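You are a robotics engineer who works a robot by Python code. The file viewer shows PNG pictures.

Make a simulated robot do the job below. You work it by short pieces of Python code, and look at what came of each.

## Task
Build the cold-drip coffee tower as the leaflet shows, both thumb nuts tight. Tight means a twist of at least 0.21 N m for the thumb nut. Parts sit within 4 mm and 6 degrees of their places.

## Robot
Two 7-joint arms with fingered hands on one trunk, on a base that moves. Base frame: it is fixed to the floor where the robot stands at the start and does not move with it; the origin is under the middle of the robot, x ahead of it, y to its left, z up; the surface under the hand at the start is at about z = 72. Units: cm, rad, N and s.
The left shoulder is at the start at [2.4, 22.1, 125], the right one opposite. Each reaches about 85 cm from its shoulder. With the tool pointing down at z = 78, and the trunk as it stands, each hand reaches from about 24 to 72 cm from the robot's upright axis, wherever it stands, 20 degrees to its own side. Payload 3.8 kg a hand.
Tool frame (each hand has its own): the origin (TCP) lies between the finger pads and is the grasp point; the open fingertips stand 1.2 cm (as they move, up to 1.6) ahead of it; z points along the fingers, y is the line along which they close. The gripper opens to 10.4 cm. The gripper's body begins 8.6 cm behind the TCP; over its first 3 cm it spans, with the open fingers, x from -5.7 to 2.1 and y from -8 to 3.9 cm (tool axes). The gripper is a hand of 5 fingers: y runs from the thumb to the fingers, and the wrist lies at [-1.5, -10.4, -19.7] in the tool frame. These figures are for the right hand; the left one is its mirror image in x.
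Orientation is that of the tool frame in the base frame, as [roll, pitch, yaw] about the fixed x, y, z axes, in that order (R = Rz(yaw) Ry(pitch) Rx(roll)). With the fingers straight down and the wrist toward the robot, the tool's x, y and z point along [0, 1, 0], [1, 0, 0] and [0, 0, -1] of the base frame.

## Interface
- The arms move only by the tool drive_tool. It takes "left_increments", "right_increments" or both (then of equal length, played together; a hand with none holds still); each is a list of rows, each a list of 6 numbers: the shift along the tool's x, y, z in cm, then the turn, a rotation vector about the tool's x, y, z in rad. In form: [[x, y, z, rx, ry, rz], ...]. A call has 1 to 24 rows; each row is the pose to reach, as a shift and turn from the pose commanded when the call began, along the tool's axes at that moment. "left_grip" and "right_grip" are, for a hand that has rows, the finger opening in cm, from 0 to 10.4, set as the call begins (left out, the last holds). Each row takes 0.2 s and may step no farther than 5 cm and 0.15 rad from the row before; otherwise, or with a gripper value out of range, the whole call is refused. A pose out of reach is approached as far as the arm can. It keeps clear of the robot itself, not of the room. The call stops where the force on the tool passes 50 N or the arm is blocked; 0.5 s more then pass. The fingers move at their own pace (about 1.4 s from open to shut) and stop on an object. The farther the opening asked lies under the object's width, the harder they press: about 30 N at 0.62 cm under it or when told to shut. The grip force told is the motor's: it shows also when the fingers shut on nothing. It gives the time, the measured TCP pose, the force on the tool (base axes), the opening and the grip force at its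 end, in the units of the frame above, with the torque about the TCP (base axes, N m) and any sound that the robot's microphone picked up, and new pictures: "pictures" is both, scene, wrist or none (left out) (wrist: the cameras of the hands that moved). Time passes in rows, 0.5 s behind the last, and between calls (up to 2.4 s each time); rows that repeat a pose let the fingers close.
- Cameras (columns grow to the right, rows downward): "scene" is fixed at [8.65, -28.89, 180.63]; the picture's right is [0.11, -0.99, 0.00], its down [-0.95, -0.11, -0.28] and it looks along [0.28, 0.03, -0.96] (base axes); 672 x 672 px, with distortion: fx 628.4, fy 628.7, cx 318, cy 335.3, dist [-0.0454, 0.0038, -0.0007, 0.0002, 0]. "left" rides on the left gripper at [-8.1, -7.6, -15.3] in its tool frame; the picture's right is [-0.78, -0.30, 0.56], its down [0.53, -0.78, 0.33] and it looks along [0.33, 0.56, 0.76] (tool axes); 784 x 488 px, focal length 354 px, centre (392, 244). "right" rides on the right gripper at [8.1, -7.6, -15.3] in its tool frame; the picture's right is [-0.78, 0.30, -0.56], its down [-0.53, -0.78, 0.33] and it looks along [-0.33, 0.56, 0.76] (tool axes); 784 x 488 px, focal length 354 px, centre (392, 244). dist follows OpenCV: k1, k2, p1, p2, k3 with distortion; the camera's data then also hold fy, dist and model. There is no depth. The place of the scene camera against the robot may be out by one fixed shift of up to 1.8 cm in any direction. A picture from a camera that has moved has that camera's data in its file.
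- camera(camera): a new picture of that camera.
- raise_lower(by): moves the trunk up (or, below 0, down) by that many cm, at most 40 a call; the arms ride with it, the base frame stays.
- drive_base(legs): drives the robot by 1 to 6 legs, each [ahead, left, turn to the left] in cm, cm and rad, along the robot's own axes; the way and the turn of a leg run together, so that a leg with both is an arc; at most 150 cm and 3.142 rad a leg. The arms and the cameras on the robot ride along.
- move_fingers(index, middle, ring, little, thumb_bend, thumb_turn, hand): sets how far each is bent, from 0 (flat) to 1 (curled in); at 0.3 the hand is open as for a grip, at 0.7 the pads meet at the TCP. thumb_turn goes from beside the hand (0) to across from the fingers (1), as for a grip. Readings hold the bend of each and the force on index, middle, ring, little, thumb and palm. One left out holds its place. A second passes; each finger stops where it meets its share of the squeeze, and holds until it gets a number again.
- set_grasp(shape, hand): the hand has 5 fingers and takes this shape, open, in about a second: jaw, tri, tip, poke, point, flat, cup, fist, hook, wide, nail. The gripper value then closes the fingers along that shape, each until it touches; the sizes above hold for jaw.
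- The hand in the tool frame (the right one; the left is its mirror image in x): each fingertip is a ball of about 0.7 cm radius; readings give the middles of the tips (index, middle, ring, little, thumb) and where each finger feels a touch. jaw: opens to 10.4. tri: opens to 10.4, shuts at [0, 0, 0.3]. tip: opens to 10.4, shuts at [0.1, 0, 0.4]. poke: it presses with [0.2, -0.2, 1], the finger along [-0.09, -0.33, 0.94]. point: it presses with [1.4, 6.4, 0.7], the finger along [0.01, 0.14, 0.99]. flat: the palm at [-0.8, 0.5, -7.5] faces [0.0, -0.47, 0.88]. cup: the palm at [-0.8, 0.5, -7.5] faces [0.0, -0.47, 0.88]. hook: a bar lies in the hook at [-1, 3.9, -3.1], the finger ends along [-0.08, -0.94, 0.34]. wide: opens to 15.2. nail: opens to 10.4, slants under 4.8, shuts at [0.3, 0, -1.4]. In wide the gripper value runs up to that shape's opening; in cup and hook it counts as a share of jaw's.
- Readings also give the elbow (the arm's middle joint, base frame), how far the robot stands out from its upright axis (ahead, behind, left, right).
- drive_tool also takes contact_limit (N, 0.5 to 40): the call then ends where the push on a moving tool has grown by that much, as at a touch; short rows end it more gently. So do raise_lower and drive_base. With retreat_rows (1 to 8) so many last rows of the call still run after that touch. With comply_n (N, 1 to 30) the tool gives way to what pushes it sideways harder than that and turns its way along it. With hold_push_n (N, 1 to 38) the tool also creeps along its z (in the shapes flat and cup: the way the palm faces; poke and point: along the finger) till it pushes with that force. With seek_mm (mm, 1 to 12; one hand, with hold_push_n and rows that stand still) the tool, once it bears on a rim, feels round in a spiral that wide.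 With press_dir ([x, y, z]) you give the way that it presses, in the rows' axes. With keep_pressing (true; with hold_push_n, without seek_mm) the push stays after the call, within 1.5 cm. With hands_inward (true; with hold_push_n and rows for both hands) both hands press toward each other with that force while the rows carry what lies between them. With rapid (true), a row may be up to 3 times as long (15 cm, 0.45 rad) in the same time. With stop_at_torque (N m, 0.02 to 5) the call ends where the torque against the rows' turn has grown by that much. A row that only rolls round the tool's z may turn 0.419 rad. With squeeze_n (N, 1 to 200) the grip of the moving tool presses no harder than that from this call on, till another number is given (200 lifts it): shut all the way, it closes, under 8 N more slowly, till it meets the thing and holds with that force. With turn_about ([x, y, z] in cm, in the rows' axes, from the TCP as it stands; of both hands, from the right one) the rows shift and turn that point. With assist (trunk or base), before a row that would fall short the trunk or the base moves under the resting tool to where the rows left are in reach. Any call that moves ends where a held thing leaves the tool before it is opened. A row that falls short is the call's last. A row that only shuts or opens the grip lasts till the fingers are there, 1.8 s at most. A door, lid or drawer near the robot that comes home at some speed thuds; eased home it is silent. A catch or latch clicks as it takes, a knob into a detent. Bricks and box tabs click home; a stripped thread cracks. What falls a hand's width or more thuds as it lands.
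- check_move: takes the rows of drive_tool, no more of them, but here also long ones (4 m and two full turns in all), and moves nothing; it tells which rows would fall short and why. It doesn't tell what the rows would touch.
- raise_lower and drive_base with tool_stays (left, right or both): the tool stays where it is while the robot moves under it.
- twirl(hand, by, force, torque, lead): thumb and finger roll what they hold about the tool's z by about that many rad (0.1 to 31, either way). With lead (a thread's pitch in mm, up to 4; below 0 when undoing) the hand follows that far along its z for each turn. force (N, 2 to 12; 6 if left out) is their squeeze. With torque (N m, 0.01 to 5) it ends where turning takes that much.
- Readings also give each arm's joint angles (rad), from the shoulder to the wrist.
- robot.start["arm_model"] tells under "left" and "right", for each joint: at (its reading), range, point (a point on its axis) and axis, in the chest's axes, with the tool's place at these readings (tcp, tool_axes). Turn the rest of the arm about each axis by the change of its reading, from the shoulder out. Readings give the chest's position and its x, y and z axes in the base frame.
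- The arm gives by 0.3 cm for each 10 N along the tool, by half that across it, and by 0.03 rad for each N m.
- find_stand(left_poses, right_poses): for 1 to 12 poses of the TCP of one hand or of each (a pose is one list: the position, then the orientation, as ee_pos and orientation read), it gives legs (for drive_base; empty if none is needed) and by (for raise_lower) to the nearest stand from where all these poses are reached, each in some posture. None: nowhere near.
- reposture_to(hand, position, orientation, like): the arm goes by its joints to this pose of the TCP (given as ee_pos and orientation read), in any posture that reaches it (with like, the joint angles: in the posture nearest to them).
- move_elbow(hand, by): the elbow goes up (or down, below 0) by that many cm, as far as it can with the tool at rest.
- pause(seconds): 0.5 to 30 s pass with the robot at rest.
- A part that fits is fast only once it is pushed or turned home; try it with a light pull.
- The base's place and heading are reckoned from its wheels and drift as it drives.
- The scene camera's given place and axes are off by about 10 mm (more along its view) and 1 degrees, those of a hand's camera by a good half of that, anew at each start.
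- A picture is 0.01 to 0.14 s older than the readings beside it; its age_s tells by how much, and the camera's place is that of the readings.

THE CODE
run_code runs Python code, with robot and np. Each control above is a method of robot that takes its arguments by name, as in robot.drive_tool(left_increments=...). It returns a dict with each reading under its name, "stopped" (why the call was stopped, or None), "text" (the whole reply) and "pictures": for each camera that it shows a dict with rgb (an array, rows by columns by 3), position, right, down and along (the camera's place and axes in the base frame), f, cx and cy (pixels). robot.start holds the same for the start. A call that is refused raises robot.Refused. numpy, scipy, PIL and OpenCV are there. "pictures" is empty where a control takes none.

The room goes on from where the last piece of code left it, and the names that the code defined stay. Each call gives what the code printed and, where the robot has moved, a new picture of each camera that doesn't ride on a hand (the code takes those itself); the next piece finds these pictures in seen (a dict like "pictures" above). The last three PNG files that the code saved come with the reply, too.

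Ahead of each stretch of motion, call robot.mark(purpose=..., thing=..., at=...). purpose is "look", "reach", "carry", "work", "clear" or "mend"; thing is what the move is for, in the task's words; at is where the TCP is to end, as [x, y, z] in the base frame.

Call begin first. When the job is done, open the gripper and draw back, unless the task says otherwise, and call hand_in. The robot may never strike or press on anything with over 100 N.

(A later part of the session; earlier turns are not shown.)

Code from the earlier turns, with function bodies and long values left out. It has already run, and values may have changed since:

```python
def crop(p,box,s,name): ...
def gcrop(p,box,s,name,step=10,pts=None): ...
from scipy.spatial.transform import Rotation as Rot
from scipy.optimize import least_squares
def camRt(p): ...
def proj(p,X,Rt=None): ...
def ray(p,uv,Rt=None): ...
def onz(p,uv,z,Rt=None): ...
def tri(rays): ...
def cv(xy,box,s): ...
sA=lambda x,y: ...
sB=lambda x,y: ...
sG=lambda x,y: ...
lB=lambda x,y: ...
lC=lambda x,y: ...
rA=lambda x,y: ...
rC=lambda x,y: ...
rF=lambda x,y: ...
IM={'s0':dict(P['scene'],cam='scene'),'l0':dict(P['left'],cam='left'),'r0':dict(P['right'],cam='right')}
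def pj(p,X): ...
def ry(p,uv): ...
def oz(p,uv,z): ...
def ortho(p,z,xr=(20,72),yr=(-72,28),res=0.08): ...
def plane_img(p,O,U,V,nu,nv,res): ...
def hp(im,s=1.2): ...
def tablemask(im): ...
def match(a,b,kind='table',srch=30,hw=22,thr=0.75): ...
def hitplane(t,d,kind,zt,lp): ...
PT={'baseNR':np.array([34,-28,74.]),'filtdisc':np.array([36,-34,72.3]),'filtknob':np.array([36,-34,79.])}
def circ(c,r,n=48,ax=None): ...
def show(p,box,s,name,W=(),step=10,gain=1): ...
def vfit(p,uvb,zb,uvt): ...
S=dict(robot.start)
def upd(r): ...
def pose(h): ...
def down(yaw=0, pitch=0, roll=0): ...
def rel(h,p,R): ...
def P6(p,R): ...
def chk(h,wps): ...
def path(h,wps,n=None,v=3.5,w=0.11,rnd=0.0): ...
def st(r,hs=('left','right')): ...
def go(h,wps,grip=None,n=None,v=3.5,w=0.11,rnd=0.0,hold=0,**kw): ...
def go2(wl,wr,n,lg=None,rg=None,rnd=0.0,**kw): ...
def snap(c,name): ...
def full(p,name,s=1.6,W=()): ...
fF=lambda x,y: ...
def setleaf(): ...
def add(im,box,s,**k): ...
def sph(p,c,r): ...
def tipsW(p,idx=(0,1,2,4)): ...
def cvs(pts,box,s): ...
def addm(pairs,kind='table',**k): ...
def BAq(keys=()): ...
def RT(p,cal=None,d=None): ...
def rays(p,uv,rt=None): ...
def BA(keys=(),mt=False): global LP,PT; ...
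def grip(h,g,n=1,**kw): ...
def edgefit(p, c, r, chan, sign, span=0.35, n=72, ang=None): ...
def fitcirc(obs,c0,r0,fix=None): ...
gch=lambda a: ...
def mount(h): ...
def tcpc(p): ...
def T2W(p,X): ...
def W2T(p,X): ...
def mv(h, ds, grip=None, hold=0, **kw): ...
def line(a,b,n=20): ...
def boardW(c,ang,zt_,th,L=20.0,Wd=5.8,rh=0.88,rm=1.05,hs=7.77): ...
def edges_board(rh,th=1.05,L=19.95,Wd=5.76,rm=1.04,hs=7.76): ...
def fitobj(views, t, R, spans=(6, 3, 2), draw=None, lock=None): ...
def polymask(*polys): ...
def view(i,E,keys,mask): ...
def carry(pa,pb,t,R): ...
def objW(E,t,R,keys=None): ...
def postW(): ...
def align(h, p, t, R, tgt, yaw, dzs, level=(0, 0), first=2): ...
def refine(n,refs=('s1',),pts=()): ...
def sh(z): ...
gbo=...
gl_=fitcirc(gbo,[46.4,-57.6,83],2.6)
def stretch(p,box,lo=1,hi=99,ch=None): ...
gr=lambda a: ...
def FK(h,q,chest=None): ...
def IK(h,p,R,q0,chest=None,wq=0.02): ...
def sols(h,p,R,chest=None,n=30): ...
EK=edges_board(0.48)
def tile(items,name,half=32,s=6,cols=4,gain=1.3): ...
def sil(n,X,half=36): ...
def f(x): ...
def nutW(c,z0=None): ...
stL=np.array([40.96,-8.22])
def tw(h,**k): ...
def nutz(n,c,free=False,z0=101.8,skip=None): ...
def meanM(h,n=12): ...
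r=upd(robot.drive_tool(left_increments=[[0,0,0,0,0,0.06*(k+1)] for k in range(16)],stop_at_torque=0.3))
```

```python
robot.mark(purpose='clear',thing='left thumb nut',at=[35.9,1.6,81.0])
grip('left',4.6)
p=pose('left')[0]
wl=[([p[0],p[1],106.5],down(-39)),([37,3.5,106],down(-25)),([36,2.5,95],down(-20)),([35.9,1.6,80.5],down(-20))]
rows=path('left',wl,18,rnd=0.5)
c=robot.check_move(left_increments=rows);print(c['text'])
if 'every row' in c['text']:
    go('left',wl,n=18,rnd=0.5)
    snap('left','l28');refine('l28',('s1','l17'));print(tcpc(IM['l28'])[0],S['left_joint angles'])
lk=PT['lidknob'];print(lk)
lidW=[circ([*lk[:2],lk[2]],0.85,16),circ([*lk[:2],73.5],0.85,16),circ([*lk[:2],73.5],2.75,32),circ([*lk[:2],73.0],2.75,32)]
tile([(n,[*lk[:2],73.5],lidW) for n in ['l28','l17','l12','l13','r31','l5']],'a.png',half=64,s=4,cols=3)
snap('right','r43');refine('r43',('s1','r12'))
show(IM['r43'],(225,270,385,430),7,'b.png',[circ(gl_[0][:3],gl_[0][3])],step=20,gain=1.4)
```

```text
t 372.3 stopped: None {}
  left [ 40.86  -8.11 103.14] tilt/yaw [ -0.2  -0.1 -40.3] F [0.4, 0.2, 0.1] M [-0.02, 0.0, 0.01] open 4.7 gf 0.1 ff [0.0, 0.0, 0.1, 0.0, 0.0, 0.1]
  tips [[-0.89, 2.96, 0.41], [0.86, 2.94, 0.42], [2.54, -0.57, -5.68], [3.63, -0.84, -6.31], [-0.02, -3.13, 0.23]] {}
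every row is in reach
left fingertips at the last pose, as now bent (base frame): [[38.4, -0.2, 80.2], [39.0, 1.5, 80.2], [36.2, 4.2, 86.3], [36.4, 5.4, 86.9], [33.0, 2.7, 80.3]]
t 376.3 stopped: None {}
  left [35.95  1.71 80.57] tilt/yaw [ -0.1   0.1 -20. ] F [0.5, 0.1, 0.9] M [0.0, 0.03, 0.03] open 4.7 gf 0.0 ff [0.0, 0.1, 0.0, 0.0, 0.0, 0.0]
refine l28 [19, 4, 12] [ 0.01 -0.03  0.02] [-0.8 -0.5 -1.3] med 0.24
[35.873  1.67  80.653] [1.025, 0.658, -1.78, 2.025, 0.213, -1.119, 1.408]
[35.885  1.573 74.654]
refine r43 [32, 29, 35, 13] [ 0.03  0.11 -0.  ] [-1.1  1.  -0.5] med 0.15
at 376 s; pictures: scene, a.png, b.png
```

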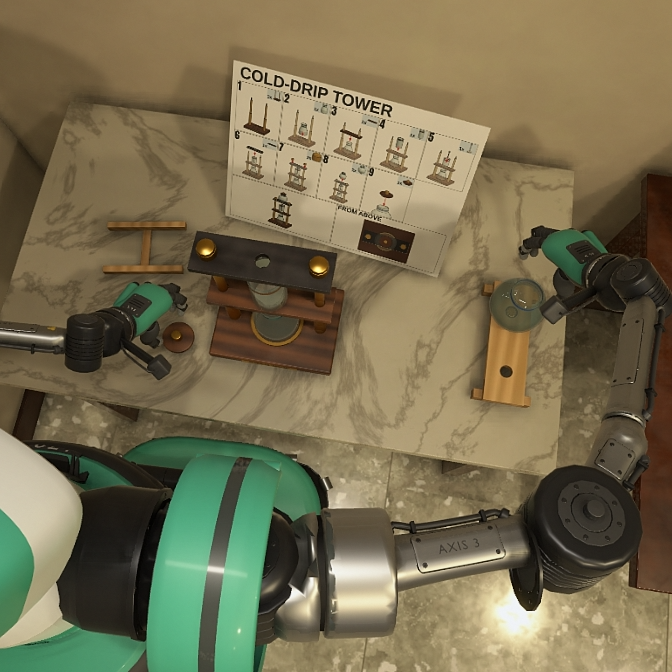

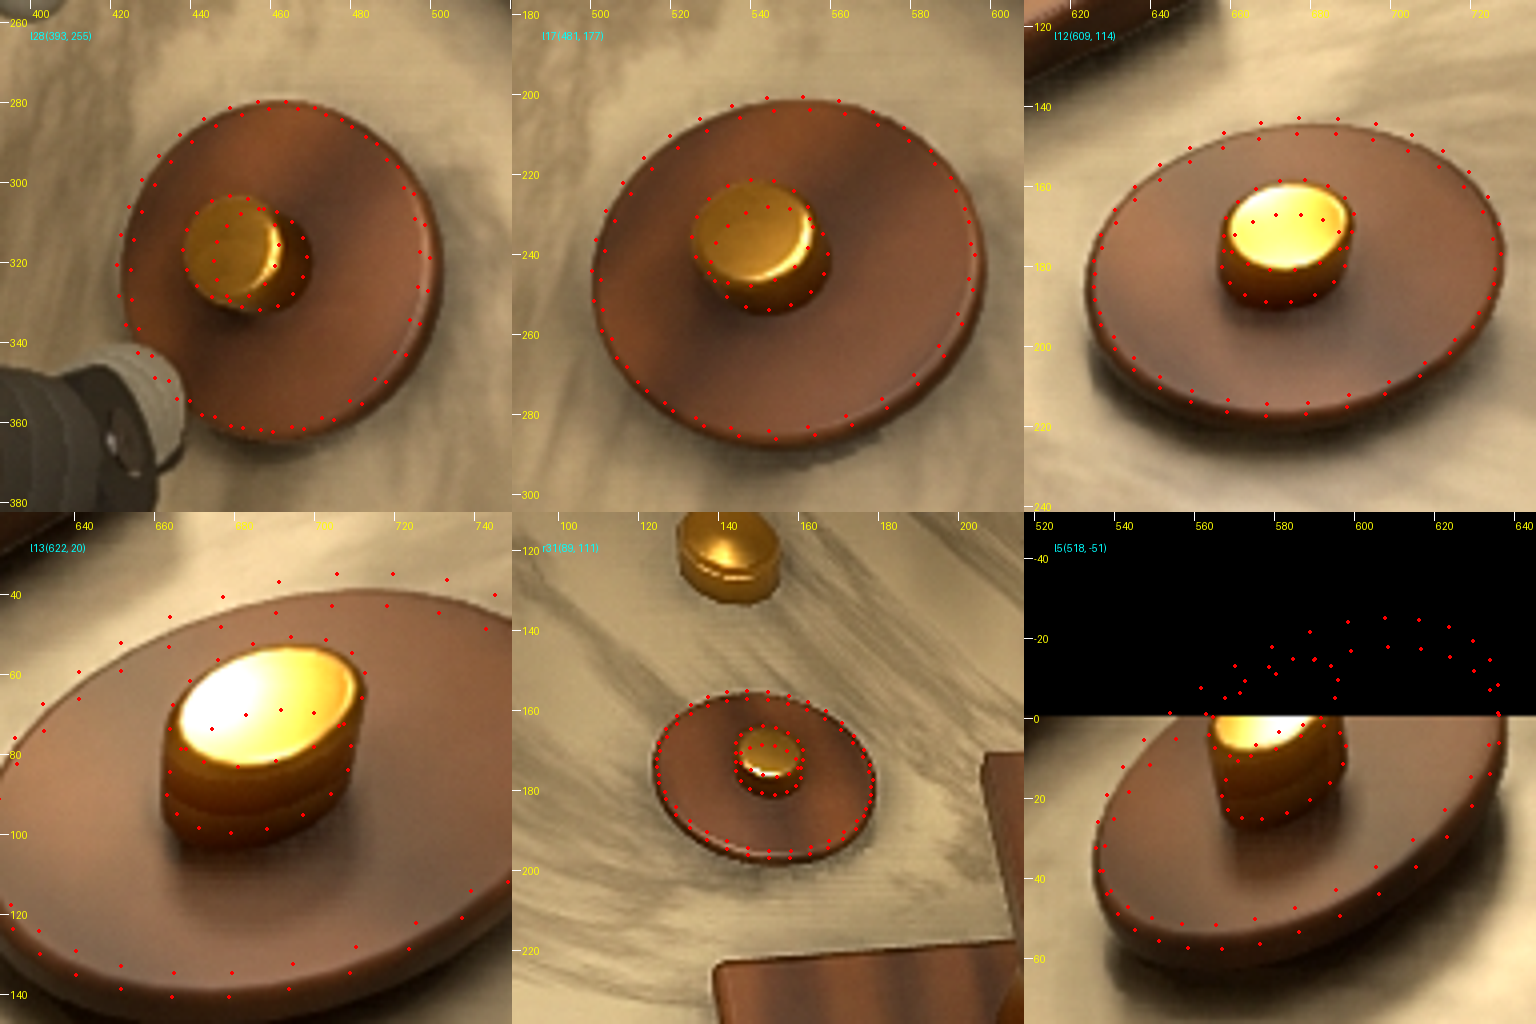

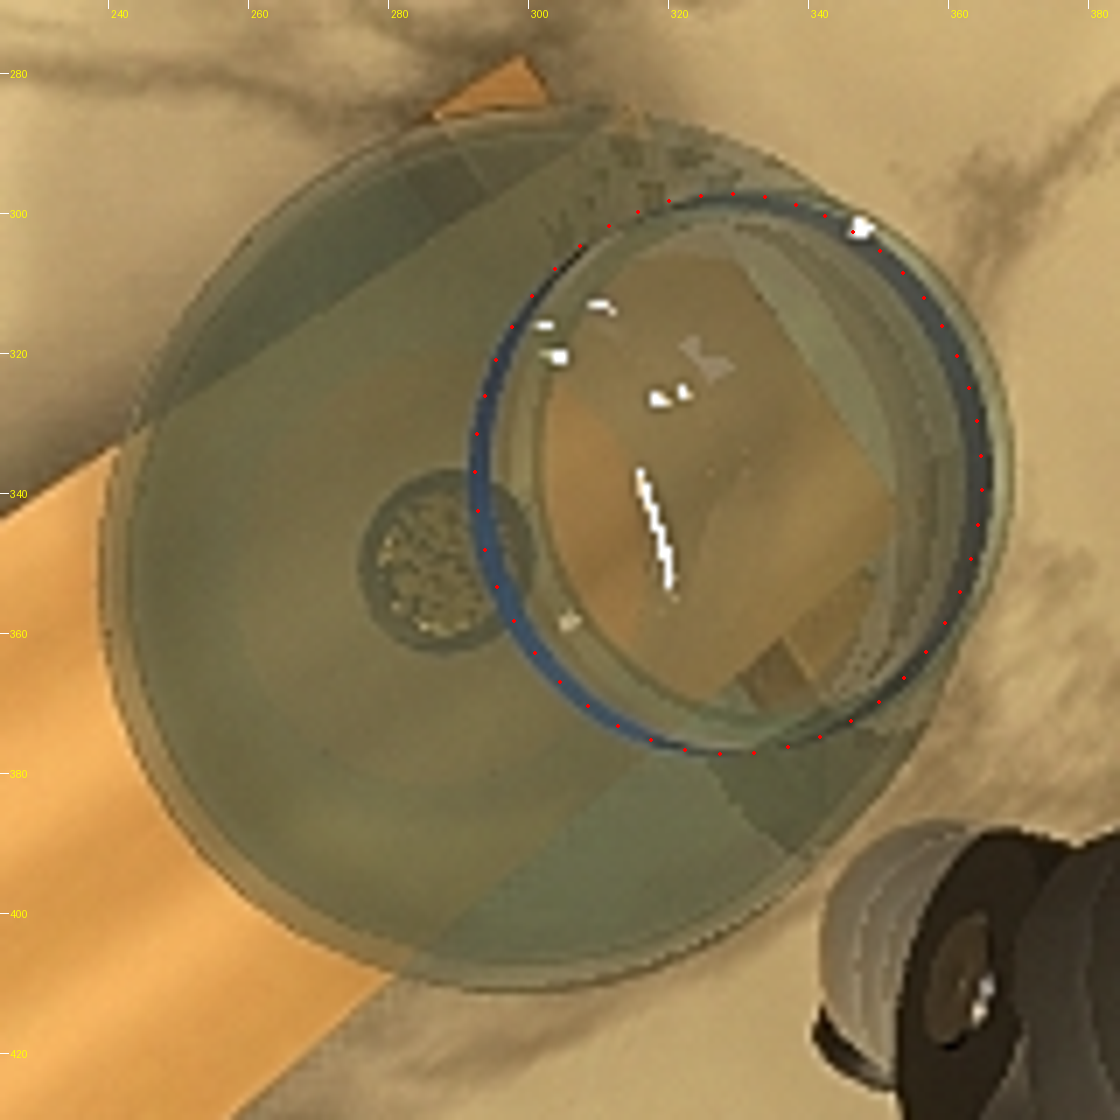

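```python
so=[('r43',cvs([(99,570),(125,440),(200,290),(320,170),(120,735),(200,865),(330,955),(520,993),(700,955),(830,865),(915,755),(600,103),(740,140)],(225,270),7)),
    ('r12',cvs([(381,350),(420,215),(520,120),(650,84),(405,470),(500,585),(650,635),(790,600),(890,510),(933,400)],(230,190),6)),
    ('s0',cvs([(114,310),(150,200),(250,125),(350,104),(150,440),(250,520),(350,541),(480,495),(560,390),(571,310)],(475,265),8))]
def f(x):
    e=[]
    for n,uv in so:
        t,d=rays(IM[n],uv);e+=list(np.linalg.norm(np.cross(x[:3]-t,d),axis=1)-x[3])
    return np.array(e)
s=least_squares(f,[46.3,-57.3,79.5,4.6],loss='soft_l1',f_scale=.05);print(s.x,s.fun.round(2));GS=s.x
gbo.append(('r43',cvs([(480,480),(500,600),(570,700),(660,745),(800,738),(920,650),(979,470),(930,300),(830,220),(730,199),(600,235),(510,335)],(225,270),7)))
gl_=fitcirc(gbo,[46.3,-57.3,84],2.6);print(gl_)
glb=np.r_[gl_[0][:2],84.5]
robot.mark(purpose='reach',thing='glass globe',at=[float(v) for v in glb])
p=(tcpc(IM['r43'])[0]*2+pose('right')[0])/3;d=glb+[0,0,2.2]-p
r=mv('right',[d*f for f in [0.1,0.3,0.55,0.8,0.95,1]])
snap('right','r44');refine('r44',('r43',));print(tcpc(IM['r44'])[0])
show(IM['r44'],(250,230,450,430),5.5,'a.png',[circ(gl_[0][:3],gl_[0][3]),sph(IM['r44'],GS[:3],GS[3])],step=20,gain=1.4)
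```

```text
[ 46.154 -57.282  79.337   4.698] [-0.02 -0.07 -0.04  0.05  0.05  0.06  0.03  0.03  0.08  0.07  0.05  0.01  0.   -0.03  0.01 -0.01 -0.01 -0.04 -0.03 -0.   -0.03 -0.02 -0.02  0.09
  0.13 -0.03 -0.04  0.04 -0.03  0.01 -0.03 -0.02 -0.05]
(array([ 46.278, -57.324,  84.141,   2.64 ]), 0.2939979351112828)
t 377.8 stopped: None {}
  right [ 46.3  -57.18  86.62] tilt/yaw [ 0.1 -0.1 25.3] F [1.2, 0.5, -0.3] M [0.01, 0.06, 0.01] open 7.14 gf 0.0 ff [0.1, 0.0, 0.0, 0.1, 0.1, 0.1]
   [] 
refine r44 [32, 11] [-0.    0.18 -0.06] [-2.5  0.7 -2.2] med 0.11
[ 46.263 -57.193  86.709]
at 378 s; pictures: scene, a.png
```

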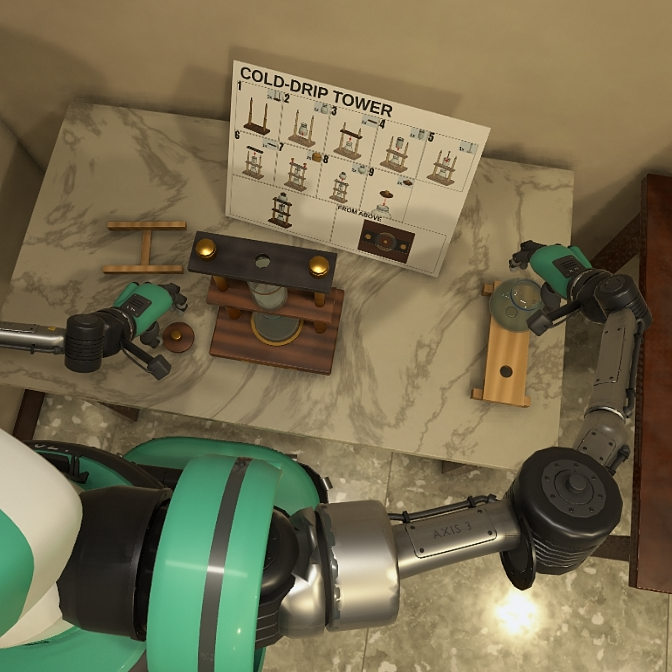

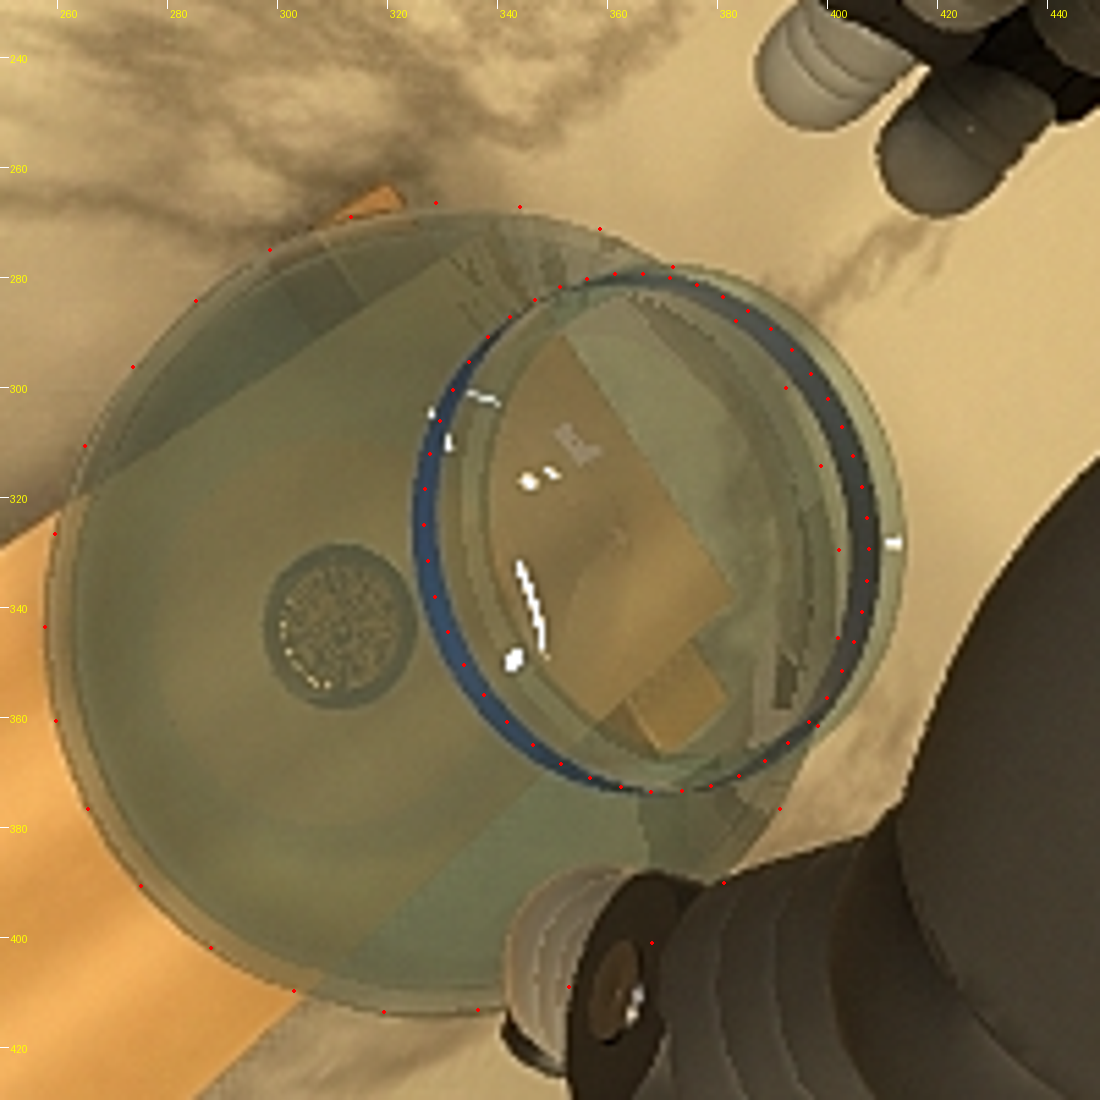

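```python
r=mv('right',[[0.02,-0.13,-z] for z in [0.6,1.3,1.9,2.2,2.33]],contact_limit=4)
if not r['stopped']:
    r=grip('right',0,n=4,squeeze_n=15)
    snap('right','r45');refine('r45',('r43','r44'));print(tcpc(IM['r45'])[0])
    gW=[circ(gl_[0][:3],gl_[0][3]),circ([*gl_[0][:2],75.2],1.08,24)]
    show(IM['r45'],(260,230,460,430),5.5,'b.png',gW,step=20,gain=1.4)
    if r['right_finger forces'][4]>8 and min(r['right_finger forces'][:2])>3:
        robot.mark(purpose='carry',thing='glass globe',at=[40.6,-16.0,110.8])
        r=mv('right',[[0,0,z] for z in [0.4,1.0,1.9,3.0,4.4]],contact_limit=8)
        snap('right','r46');gT=[W2T(IM['r45'],w) for w in gW]
        show(IM['r46'],(260,230,460,430),5.5,'a.png',[T2W(IM['r46'],w) for w in gT],step=20,gain=1.4)
```

```text
t 379.3 stopped: None {}
  right [ 46.08 -57.51  84.36] tilt/yaw [ 0.1 -0.1 25.3] F [0.6, 0.6, 0.8] M [-0.03, 0.02, 0.0] open 7.14 gf 0.0 ff [0.0, 0.0, 0.0, 0.0, 0.0, 0.0]
   [] 
t 381.4 stopped: None {}
  right [ 46.08 -57.52  84.38] tilt/yaw [ 0.1 -0.1 25.3] F [0.4, 0.7, -0.2] M [0.01, -0.01, -0.01] open 4.33 gf 15.4 ff [7.7, 7.1, 0.0, 0.1, 14.1, 0.0]
  tips [[0.89, 2.9, 0.42], [-0.71, 2.84, 0.42], [-2.57, -0.72, -6.25], [-3.61, -0.79, -6.79], [-0.03, -3.01, 0.29]] {'right_touch': [[0.77, 2.48, 0.4], [-0.68, 2.48, 0.43], None, None, [0.1, -2.49, 0.27]]}
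refine r45 [31, 8, 30, 8] [0.1  0.02 0.03] [-0.8 -0.3 -1.6] med 0.17
[ 46.23  -57.469  84.415]
t 383.6 stopped: None {}
  right [ 46.37 -57.47  88.72] tilt/yaw [ 0.1 -0.1 25.3] F [-0.3, 0.1, -1.5] M [-0.01, 0.02, -0.01] open 4.34 gf 14.7 ff [7.7, 7.0, 0.0, 0.0, 14.4, 0.0]
   []
at 384 s; pictures: scene, b.png, a.png
```

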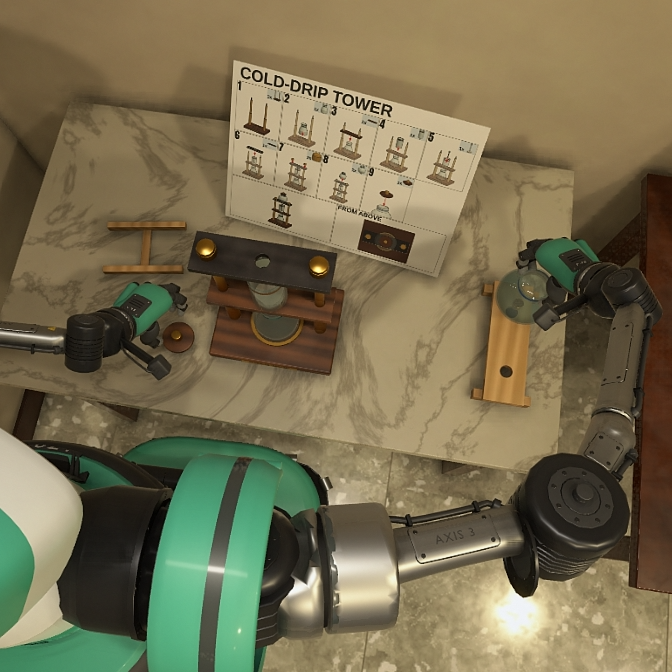

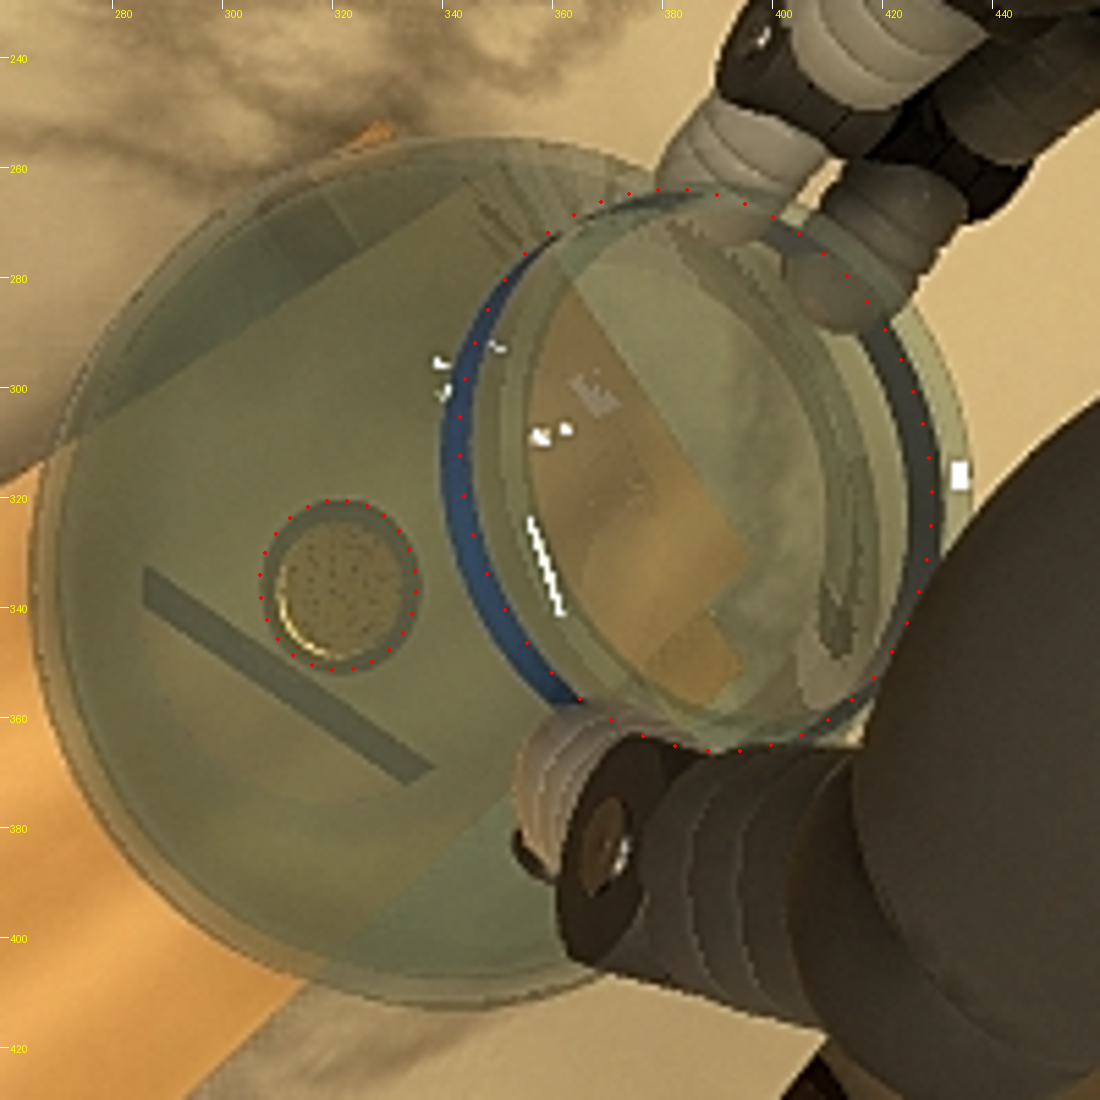

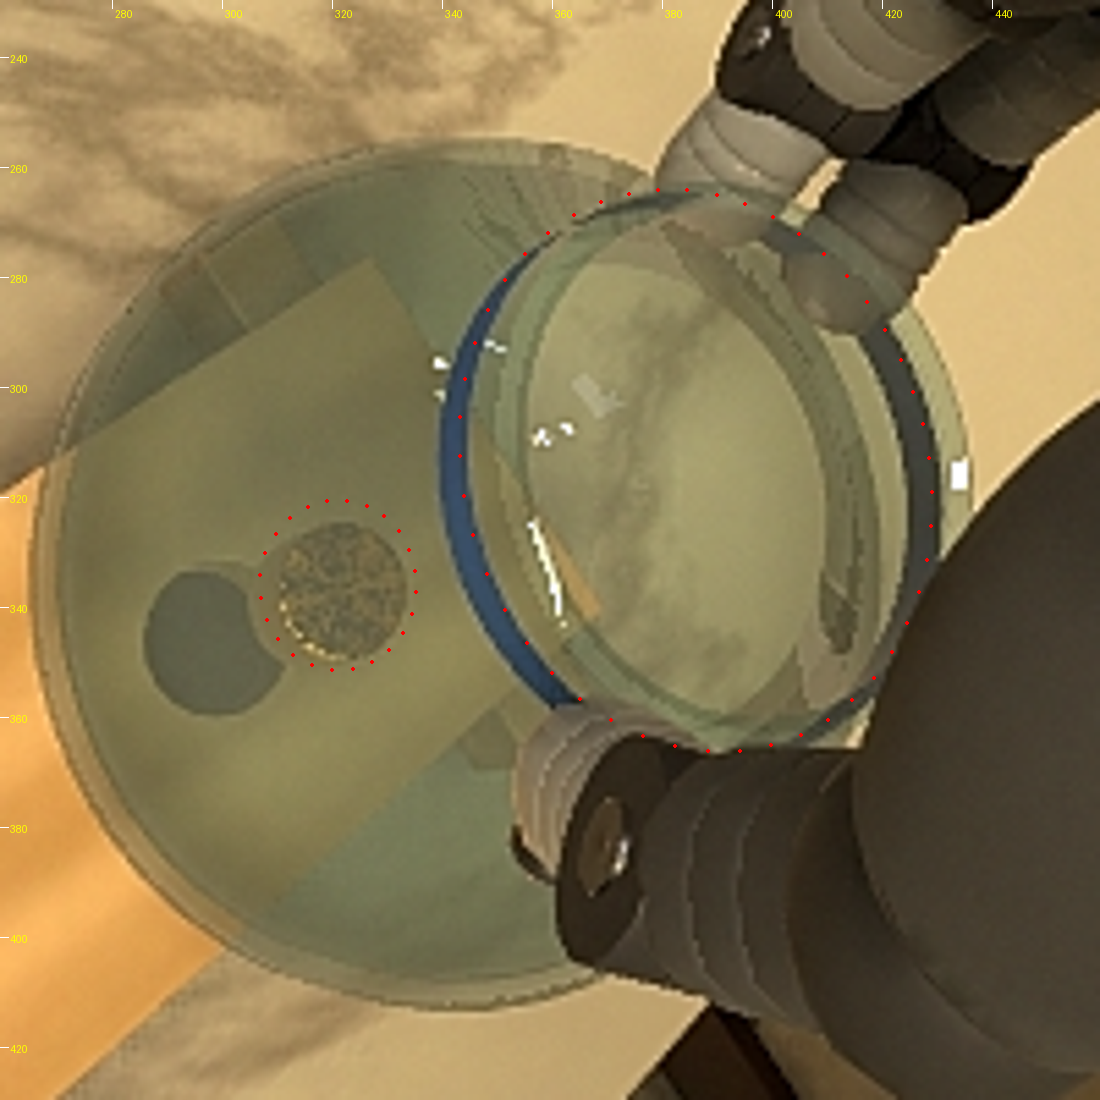

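```python
print(S['right_joint angles'],S['left_joint angles'])
for z in [117,110.7]:
    q,e=IK('right',np.array([40.5,-16,z]),down(25),np.array(S['right_joint angles']));print(z,q.round(2),e.round(2),FK('right',q)[2][3].round(0))
q=np.array(S['left_joint angles'])
for p_ in [[36,1.6,95],[36,0,116],[40.5,-16,116],[40.5,-16,113]]:
    q,e=IK('left',np.array(p_,float),down(-20),q);print(p_,q.round(2),e.round(2),FK('left',q)[2][3].round(0))
wr=[([46,-55,104],down(25)),([43.5,-36,116.7],down(25)),([40.55,-16,116.7],down(25)),([40.55,-16,113.7],down(25))]
print(robot.check_move(right_increments=path('right',wr,24,rnd=0.55))['text'])
chk('left',[([35.9,1.6,74.6],down(-20)),([36,1.6,95],down(-20)),([36,0,116],down(-20)),([40.5,-16,116],down(-20)),([40.5,-16,113],down(-20))])
```

```text
[1.059, 1.367, -1.419, 1.049, 2.32, -0.794, -1.157] [1.025, 0.658, -1.78, 2.026, 0.211, -1.119, 1.408]
117 [ 1.62  1.21 -1.18  2.28  1.44 -1.35  0.66] 0.0 [ 15. -48. 126.]
110.7 [ 1.42  1.25 -1.19  2.34  1.27 -1.24  0.68] 0.0 [ 14. -49. 124.]
[36, 1.6, 95] [ 1.24  0.73 -1.6   2.31  0.55 -1.36  1.31] 0.0 [ 24.  39. 116.]
[36, 0, 116] [ 1.59  0.6  -1.19  2.27  1.16 -1.68  1.23] 0.0 [ 28.  36. 126.]
[40.5, -16, 116] [ 1.68  0.06 -1.32  1.71  1.04 -1.62  1.23] 0.0 [ 32.  21. 128.]
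[40.5, -16, 113] [ 1.63  0.07 -1.37  1.74  1.   -1.58  1.26] 0.0 [ 32.  21. 126.]
every row is in reach
right fingertips at the last pose, as now bent (base frame): [[42.8, -13.9, 113.4], [43.6, -15.5, 113.4], [41.3, -18.4, 120.4], [41.7, -19.5, 120.8], [37.9, -17.2, 113.5]]
every row is in reach
left fingertips at the last pose, as now bent (base frame): [[42.9, -18.0, 112.6], [43.5, -16.3, 112.6], [40.6, -13.5, 118.5], [40.8, -12.5, 119.2], [37.5, -15.1, 112.7]]
at 384 s; pictures: scene
```

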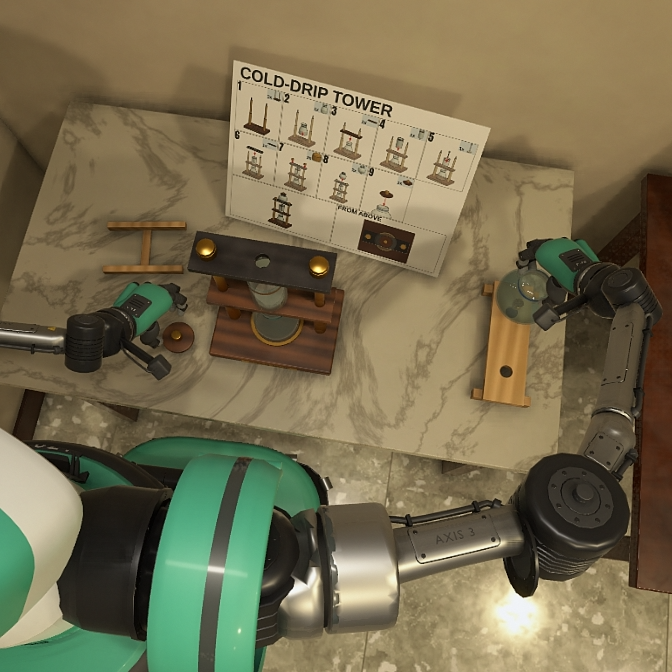

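```python
wr=[([46,-55,104],down(28)),([43.5,-36,116.7],down(36)),([40.55,-16,116.7],down(42)),([40.55,-16,113.8],down(42))]
c=robot.check_move(right_increments=path('right',wr,24,rnd=0.55));print(c['text'][:60])
if 'every row' in c['text']:
    go('right',wr,n=24,rnd=0.55)
    snap('right','r47');refine('r47',('s8','r31'));print(tcpc(IM['r47'])[0],S['right_joint angles'])
    km=np.array([40.52,-15.98])
    show(IM['r47'],(260,230,460,430),5.5,'a.png',[T2W(IM['r47'],w) for w in gT]+[circ([*km,101.55],1.04,24)],step=20,gain=1.6)
    full(IM['r47'],'b.png',W=objW(EK,np.r_[km,101.55],Rot.from_euler('z',86.6,degrees=True),['mt','pt','Nt','Ft']))
    box=(285,312,345,362);show(stretch(IM['r47'],box),box,14,'c.png',step=10)
```

```text
every row is in reach
right fingertips at the last pose, as 
t 388.8 stopped: None {}
  right [ 40.49 -16.01 113.9 ] tilt/yaw [ 0.2  0.2 41.8] F [0.1, 0.9, -1.6] M [-0.02, -0.02, 0.02] open 4.33 gf 14.7 ff [7.6, 7.0, 0.1, 0.0, 14.2, 0.0]
refine r47 [66, 43, 34, 11] [ 0.15  0.09 -0.01] [ 0.1 -2.1  1. ] med 0.09
[ 40.632 -15.941 113.793] [1.518, 1.255, -1.19, 2.234, 1.562, -1.192, 0.276]
at 389 s; pictures: scene, a.png, b.png, c.png
```

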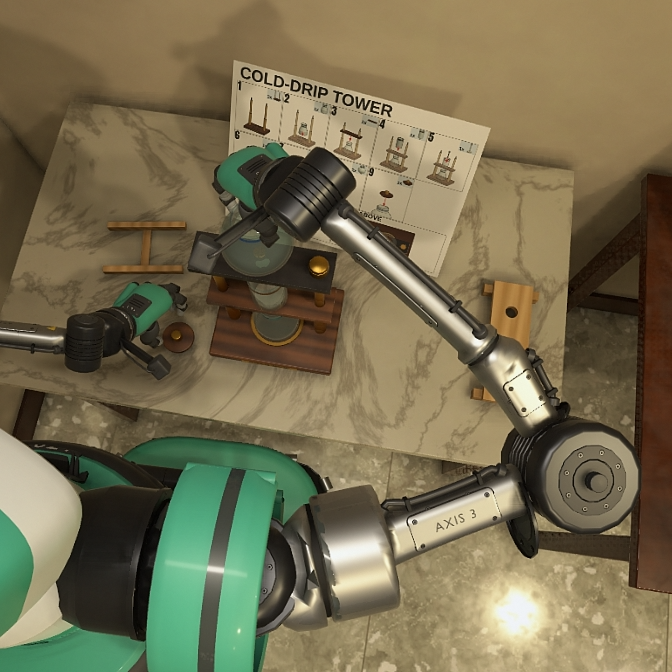

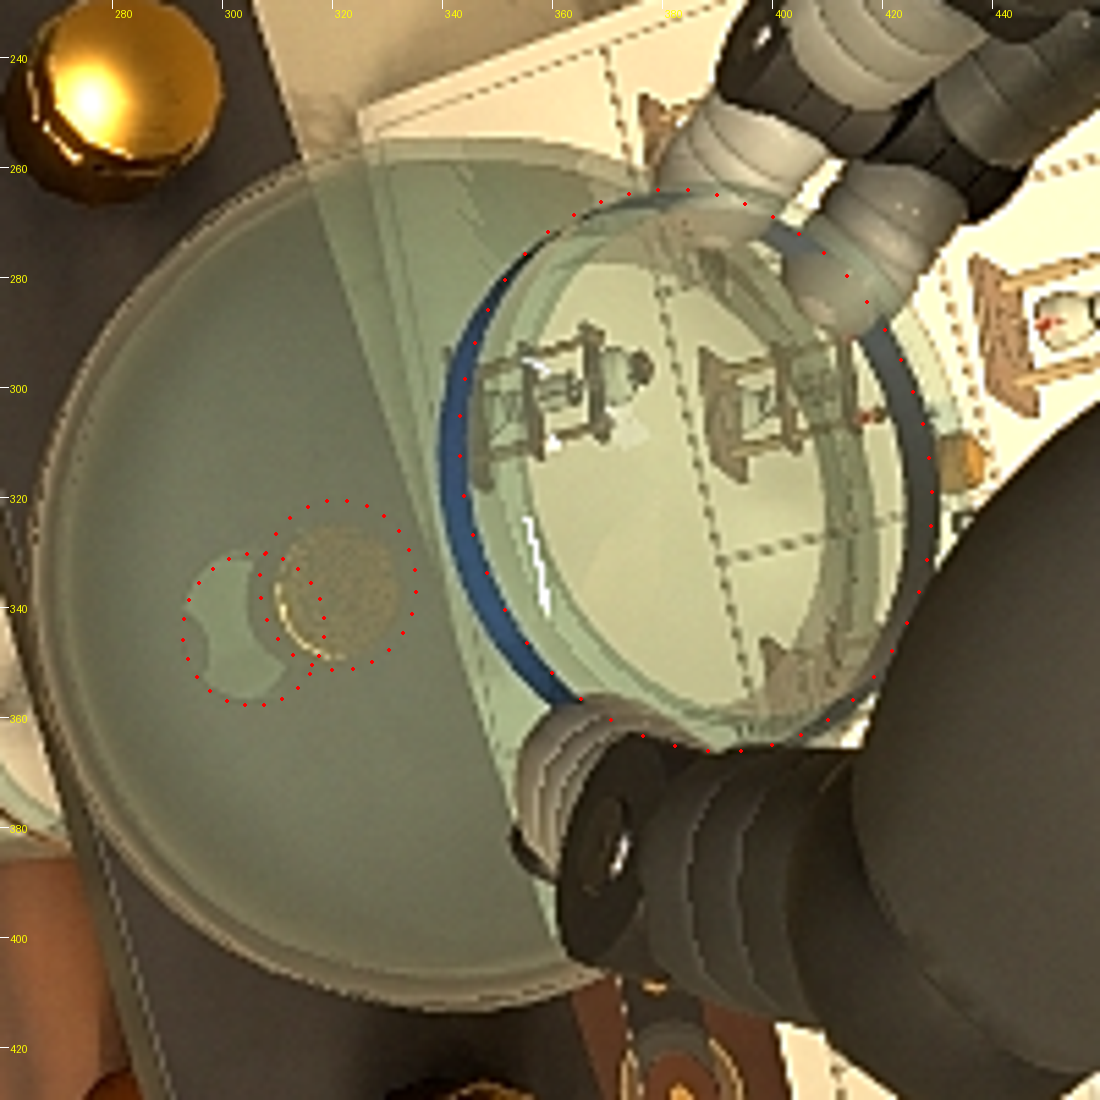

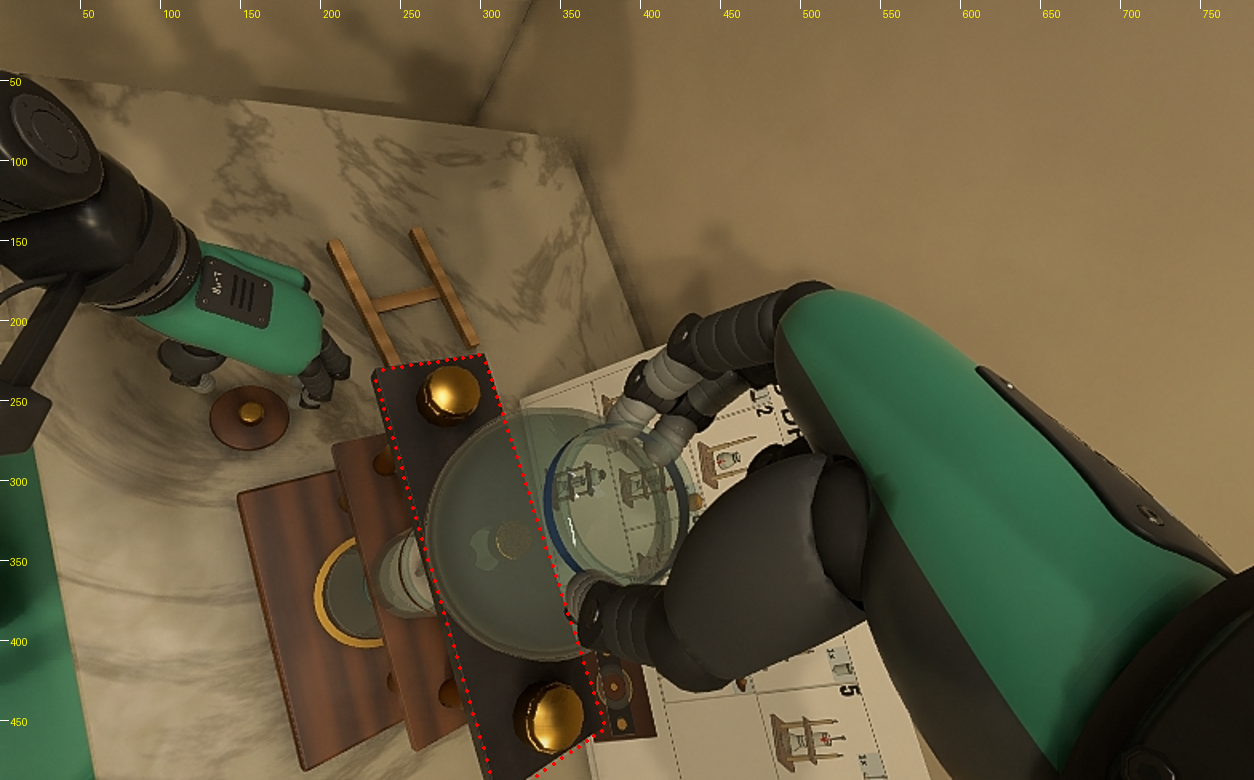

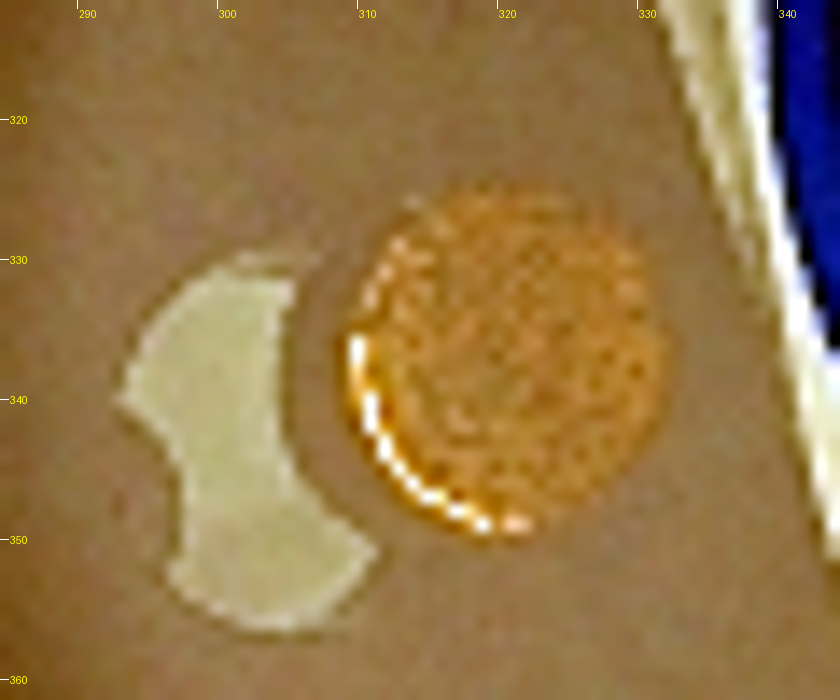

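```python
z47=tcpc(IM['r47'])[0][2]
sp=oz(IM['r47'],(321.15,337.7),z47-9.21)
hl=fitcirc([('r47',cvs([(120,395),(150,325),(225,262),(170,578),(215,615),(285,633),(335,615)],(285,312),14))],[*km,101.55],1.04,{2:101.55,3:1.04})
print(sp,hl,T2W(IM['r47'],gT[0].mean(0)))
d=(hl[0][:2]+km)/2-sp[:2];print(d)
r=mv('right',[[*d,-z] for z in [0.4,0.9,1.3,1.6,1.85,2.1,2.4,2.7,2.9,3.1,3.3,3.5]],contact_limit=3)
snap('right','r48');refine('r48',('s8','r47'));print(tcpc(IM['r48'])[0])
show(IM['r48'],(260,230,460,430),5.5,'a.png',[circ([*km,101.55+84.14-75.2],2.64),circ([*km,101.55],1.04,24)],step=20,gain=1.6)
```

```text
[ 40.526 -15.86  104.583] (array([ 40.545, -15.887, 101.55 ,   1.04 ]), 0.0977262186894965) [ 40.634 -15.787 113.522]
[ 0.007 -0.074]
t 391.9 stopped: stopped in row 12 (right hand): the force on the tool changed by as much as was asked; the commanded pose now lies on the row's line, as far along as the tool got {}
  right [ 40.64 -16.09 110.71] tilt/yaw [ 0.3  0.1 41.9] F [-0.5, 0.8, -0.2] M [0.01, -0.04, 0.0] open 4.3 gf 15.3 ff [7.8, 5.9, 0.0, 0.0, 13.8, 0.0]
   ["stopped in row 12 (right hand): the force on the tool changed by as much as was asked; the commanded pose now lies on the row's line, as far along as the tool got"] 
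refine r48 [58, 32, 40, 30] [ 0.03 -0.01 -0.1 ] [-0.5 -0.6 -1.2] med 0.08
[ 40.711 -16.009 110.706]
at 392 s; pictures: scene, a.png
```

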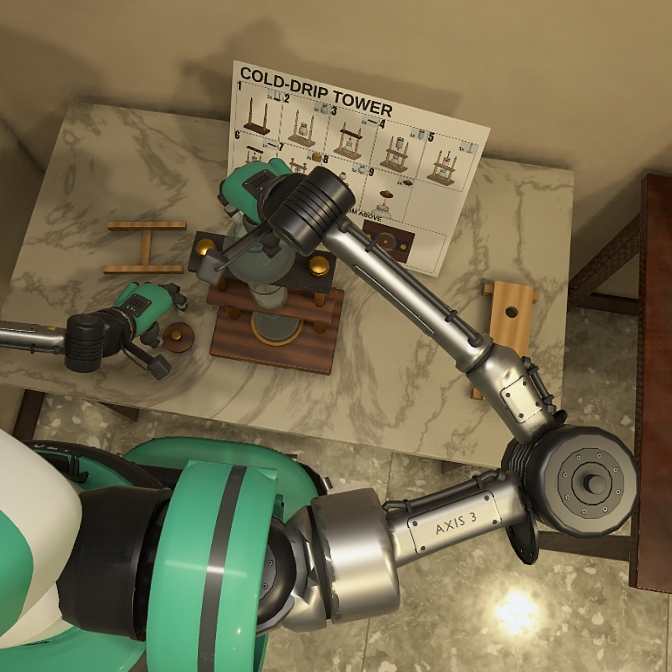

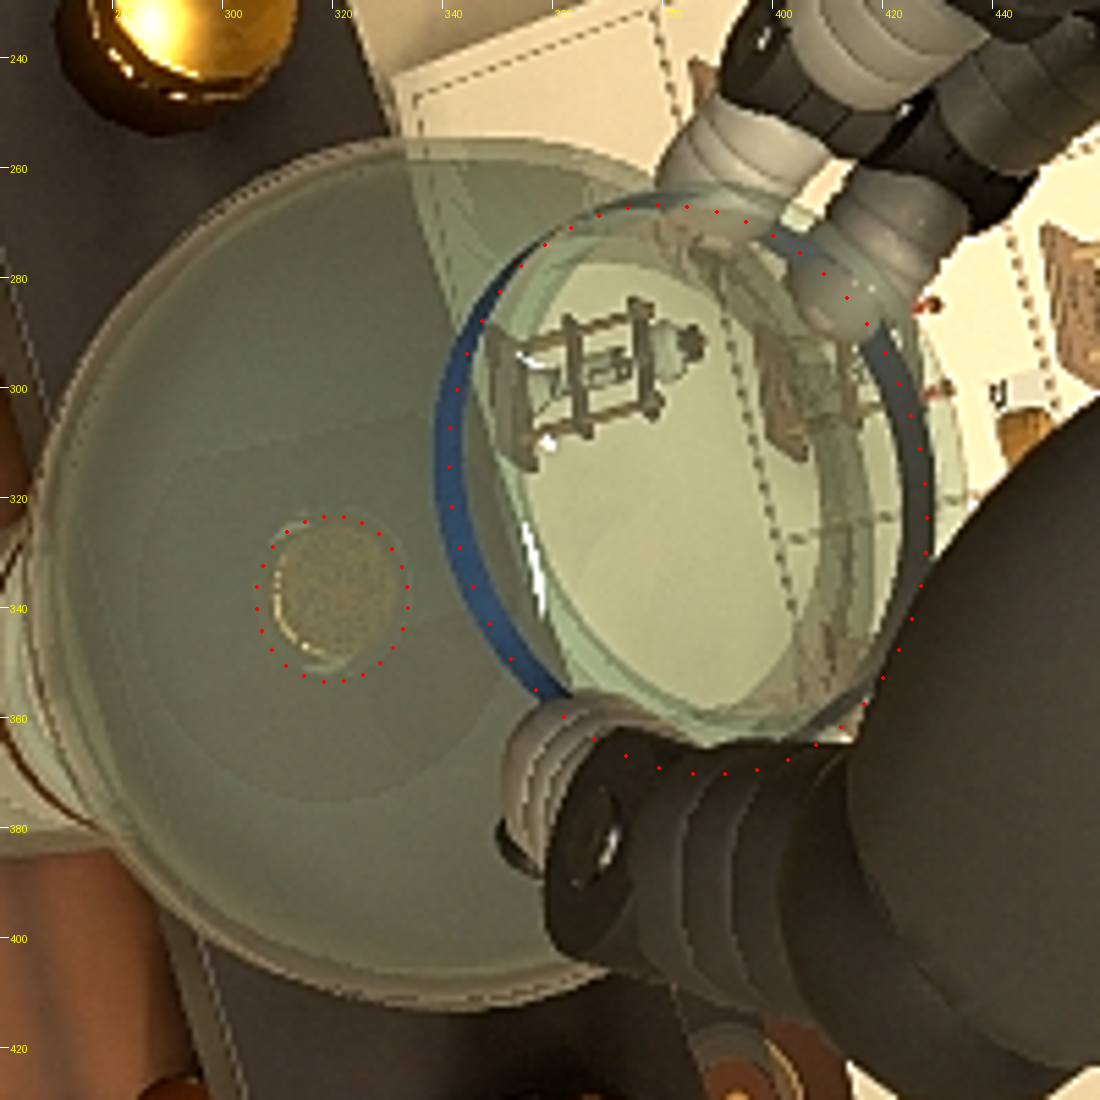

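```python
robot.mark(purpose='clear',thing='glass globe',at=[40.0,-42.0,110.0])
grip('right',7.6)
snap('right','r49');refine('r49',('s8','r48'))
show(IM['r49'],(260,230,460,430),5.5,'a.png',[circ([*km,110.49],2.64),circ([*km,101.55],1.04,24)],step=20,gain=1.6)
p=pose('right')[0]
wr=[([p[0],p[1],115],down(42)),([40,-30,115],down(48)),([40,-42,110],down(55))]
c=robot.check_move(right_increments=path('right',wr,14,rnd=0.4));print(c['text'][:60])
if 'every row' in c['text']:
    go('right',wr,n=14,rnd=0.4)
    snap('right','r50');refine('r50',('s8','r31'));full(IM['r50'],'b.png',W=[circ([*km,110.49],2.64)])
```

```text
t 393.6 stopped: None {}
  right [ 40.64 -16.1  110.73] tilt/yaw [ 0.3  0.1 41.8] F [0.3, 0.9, -0.5] M [0.02, 0.0, 0.01] open 7.71 gf 0.1 ff [0.0, 0.1, 0.0, 0.0, 0.1, 0.0]
  tips [[0.91, 4.53, 0.45], [-0.95, 4.54, 0.38], [-2.48, -0.55, -5.63], [-3.6, -0.82, -6.2], [-0.03, -4.59, 0.31]] {}
refine r49 [64, 33, 44, 46] [ 0.03 -0.01 -0.13] [-0.4 -1.  -1.1] med 0.1
every row is in reach
right fingertips at the last pose, as 
t 396.9 stopped: None {}
  right [ 39.99 -41.97 109.98] tilt/yaw [-0.5 -0.1 55. ] F [-0.5, -0.2, 0.2] M [0.03, 0.0, 0.02] open 7.71 gf 0.1 ff [0.0, 0.1, 0.0, 0.0, 0.0, 0.1]
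refine r50 [54, 48, 54, 42] [ 0.12 -0.02 -0.05] [-0.8 -1.  -0.7] med 0.08
at 397 s; pictures: scene, a.png, b.png
```

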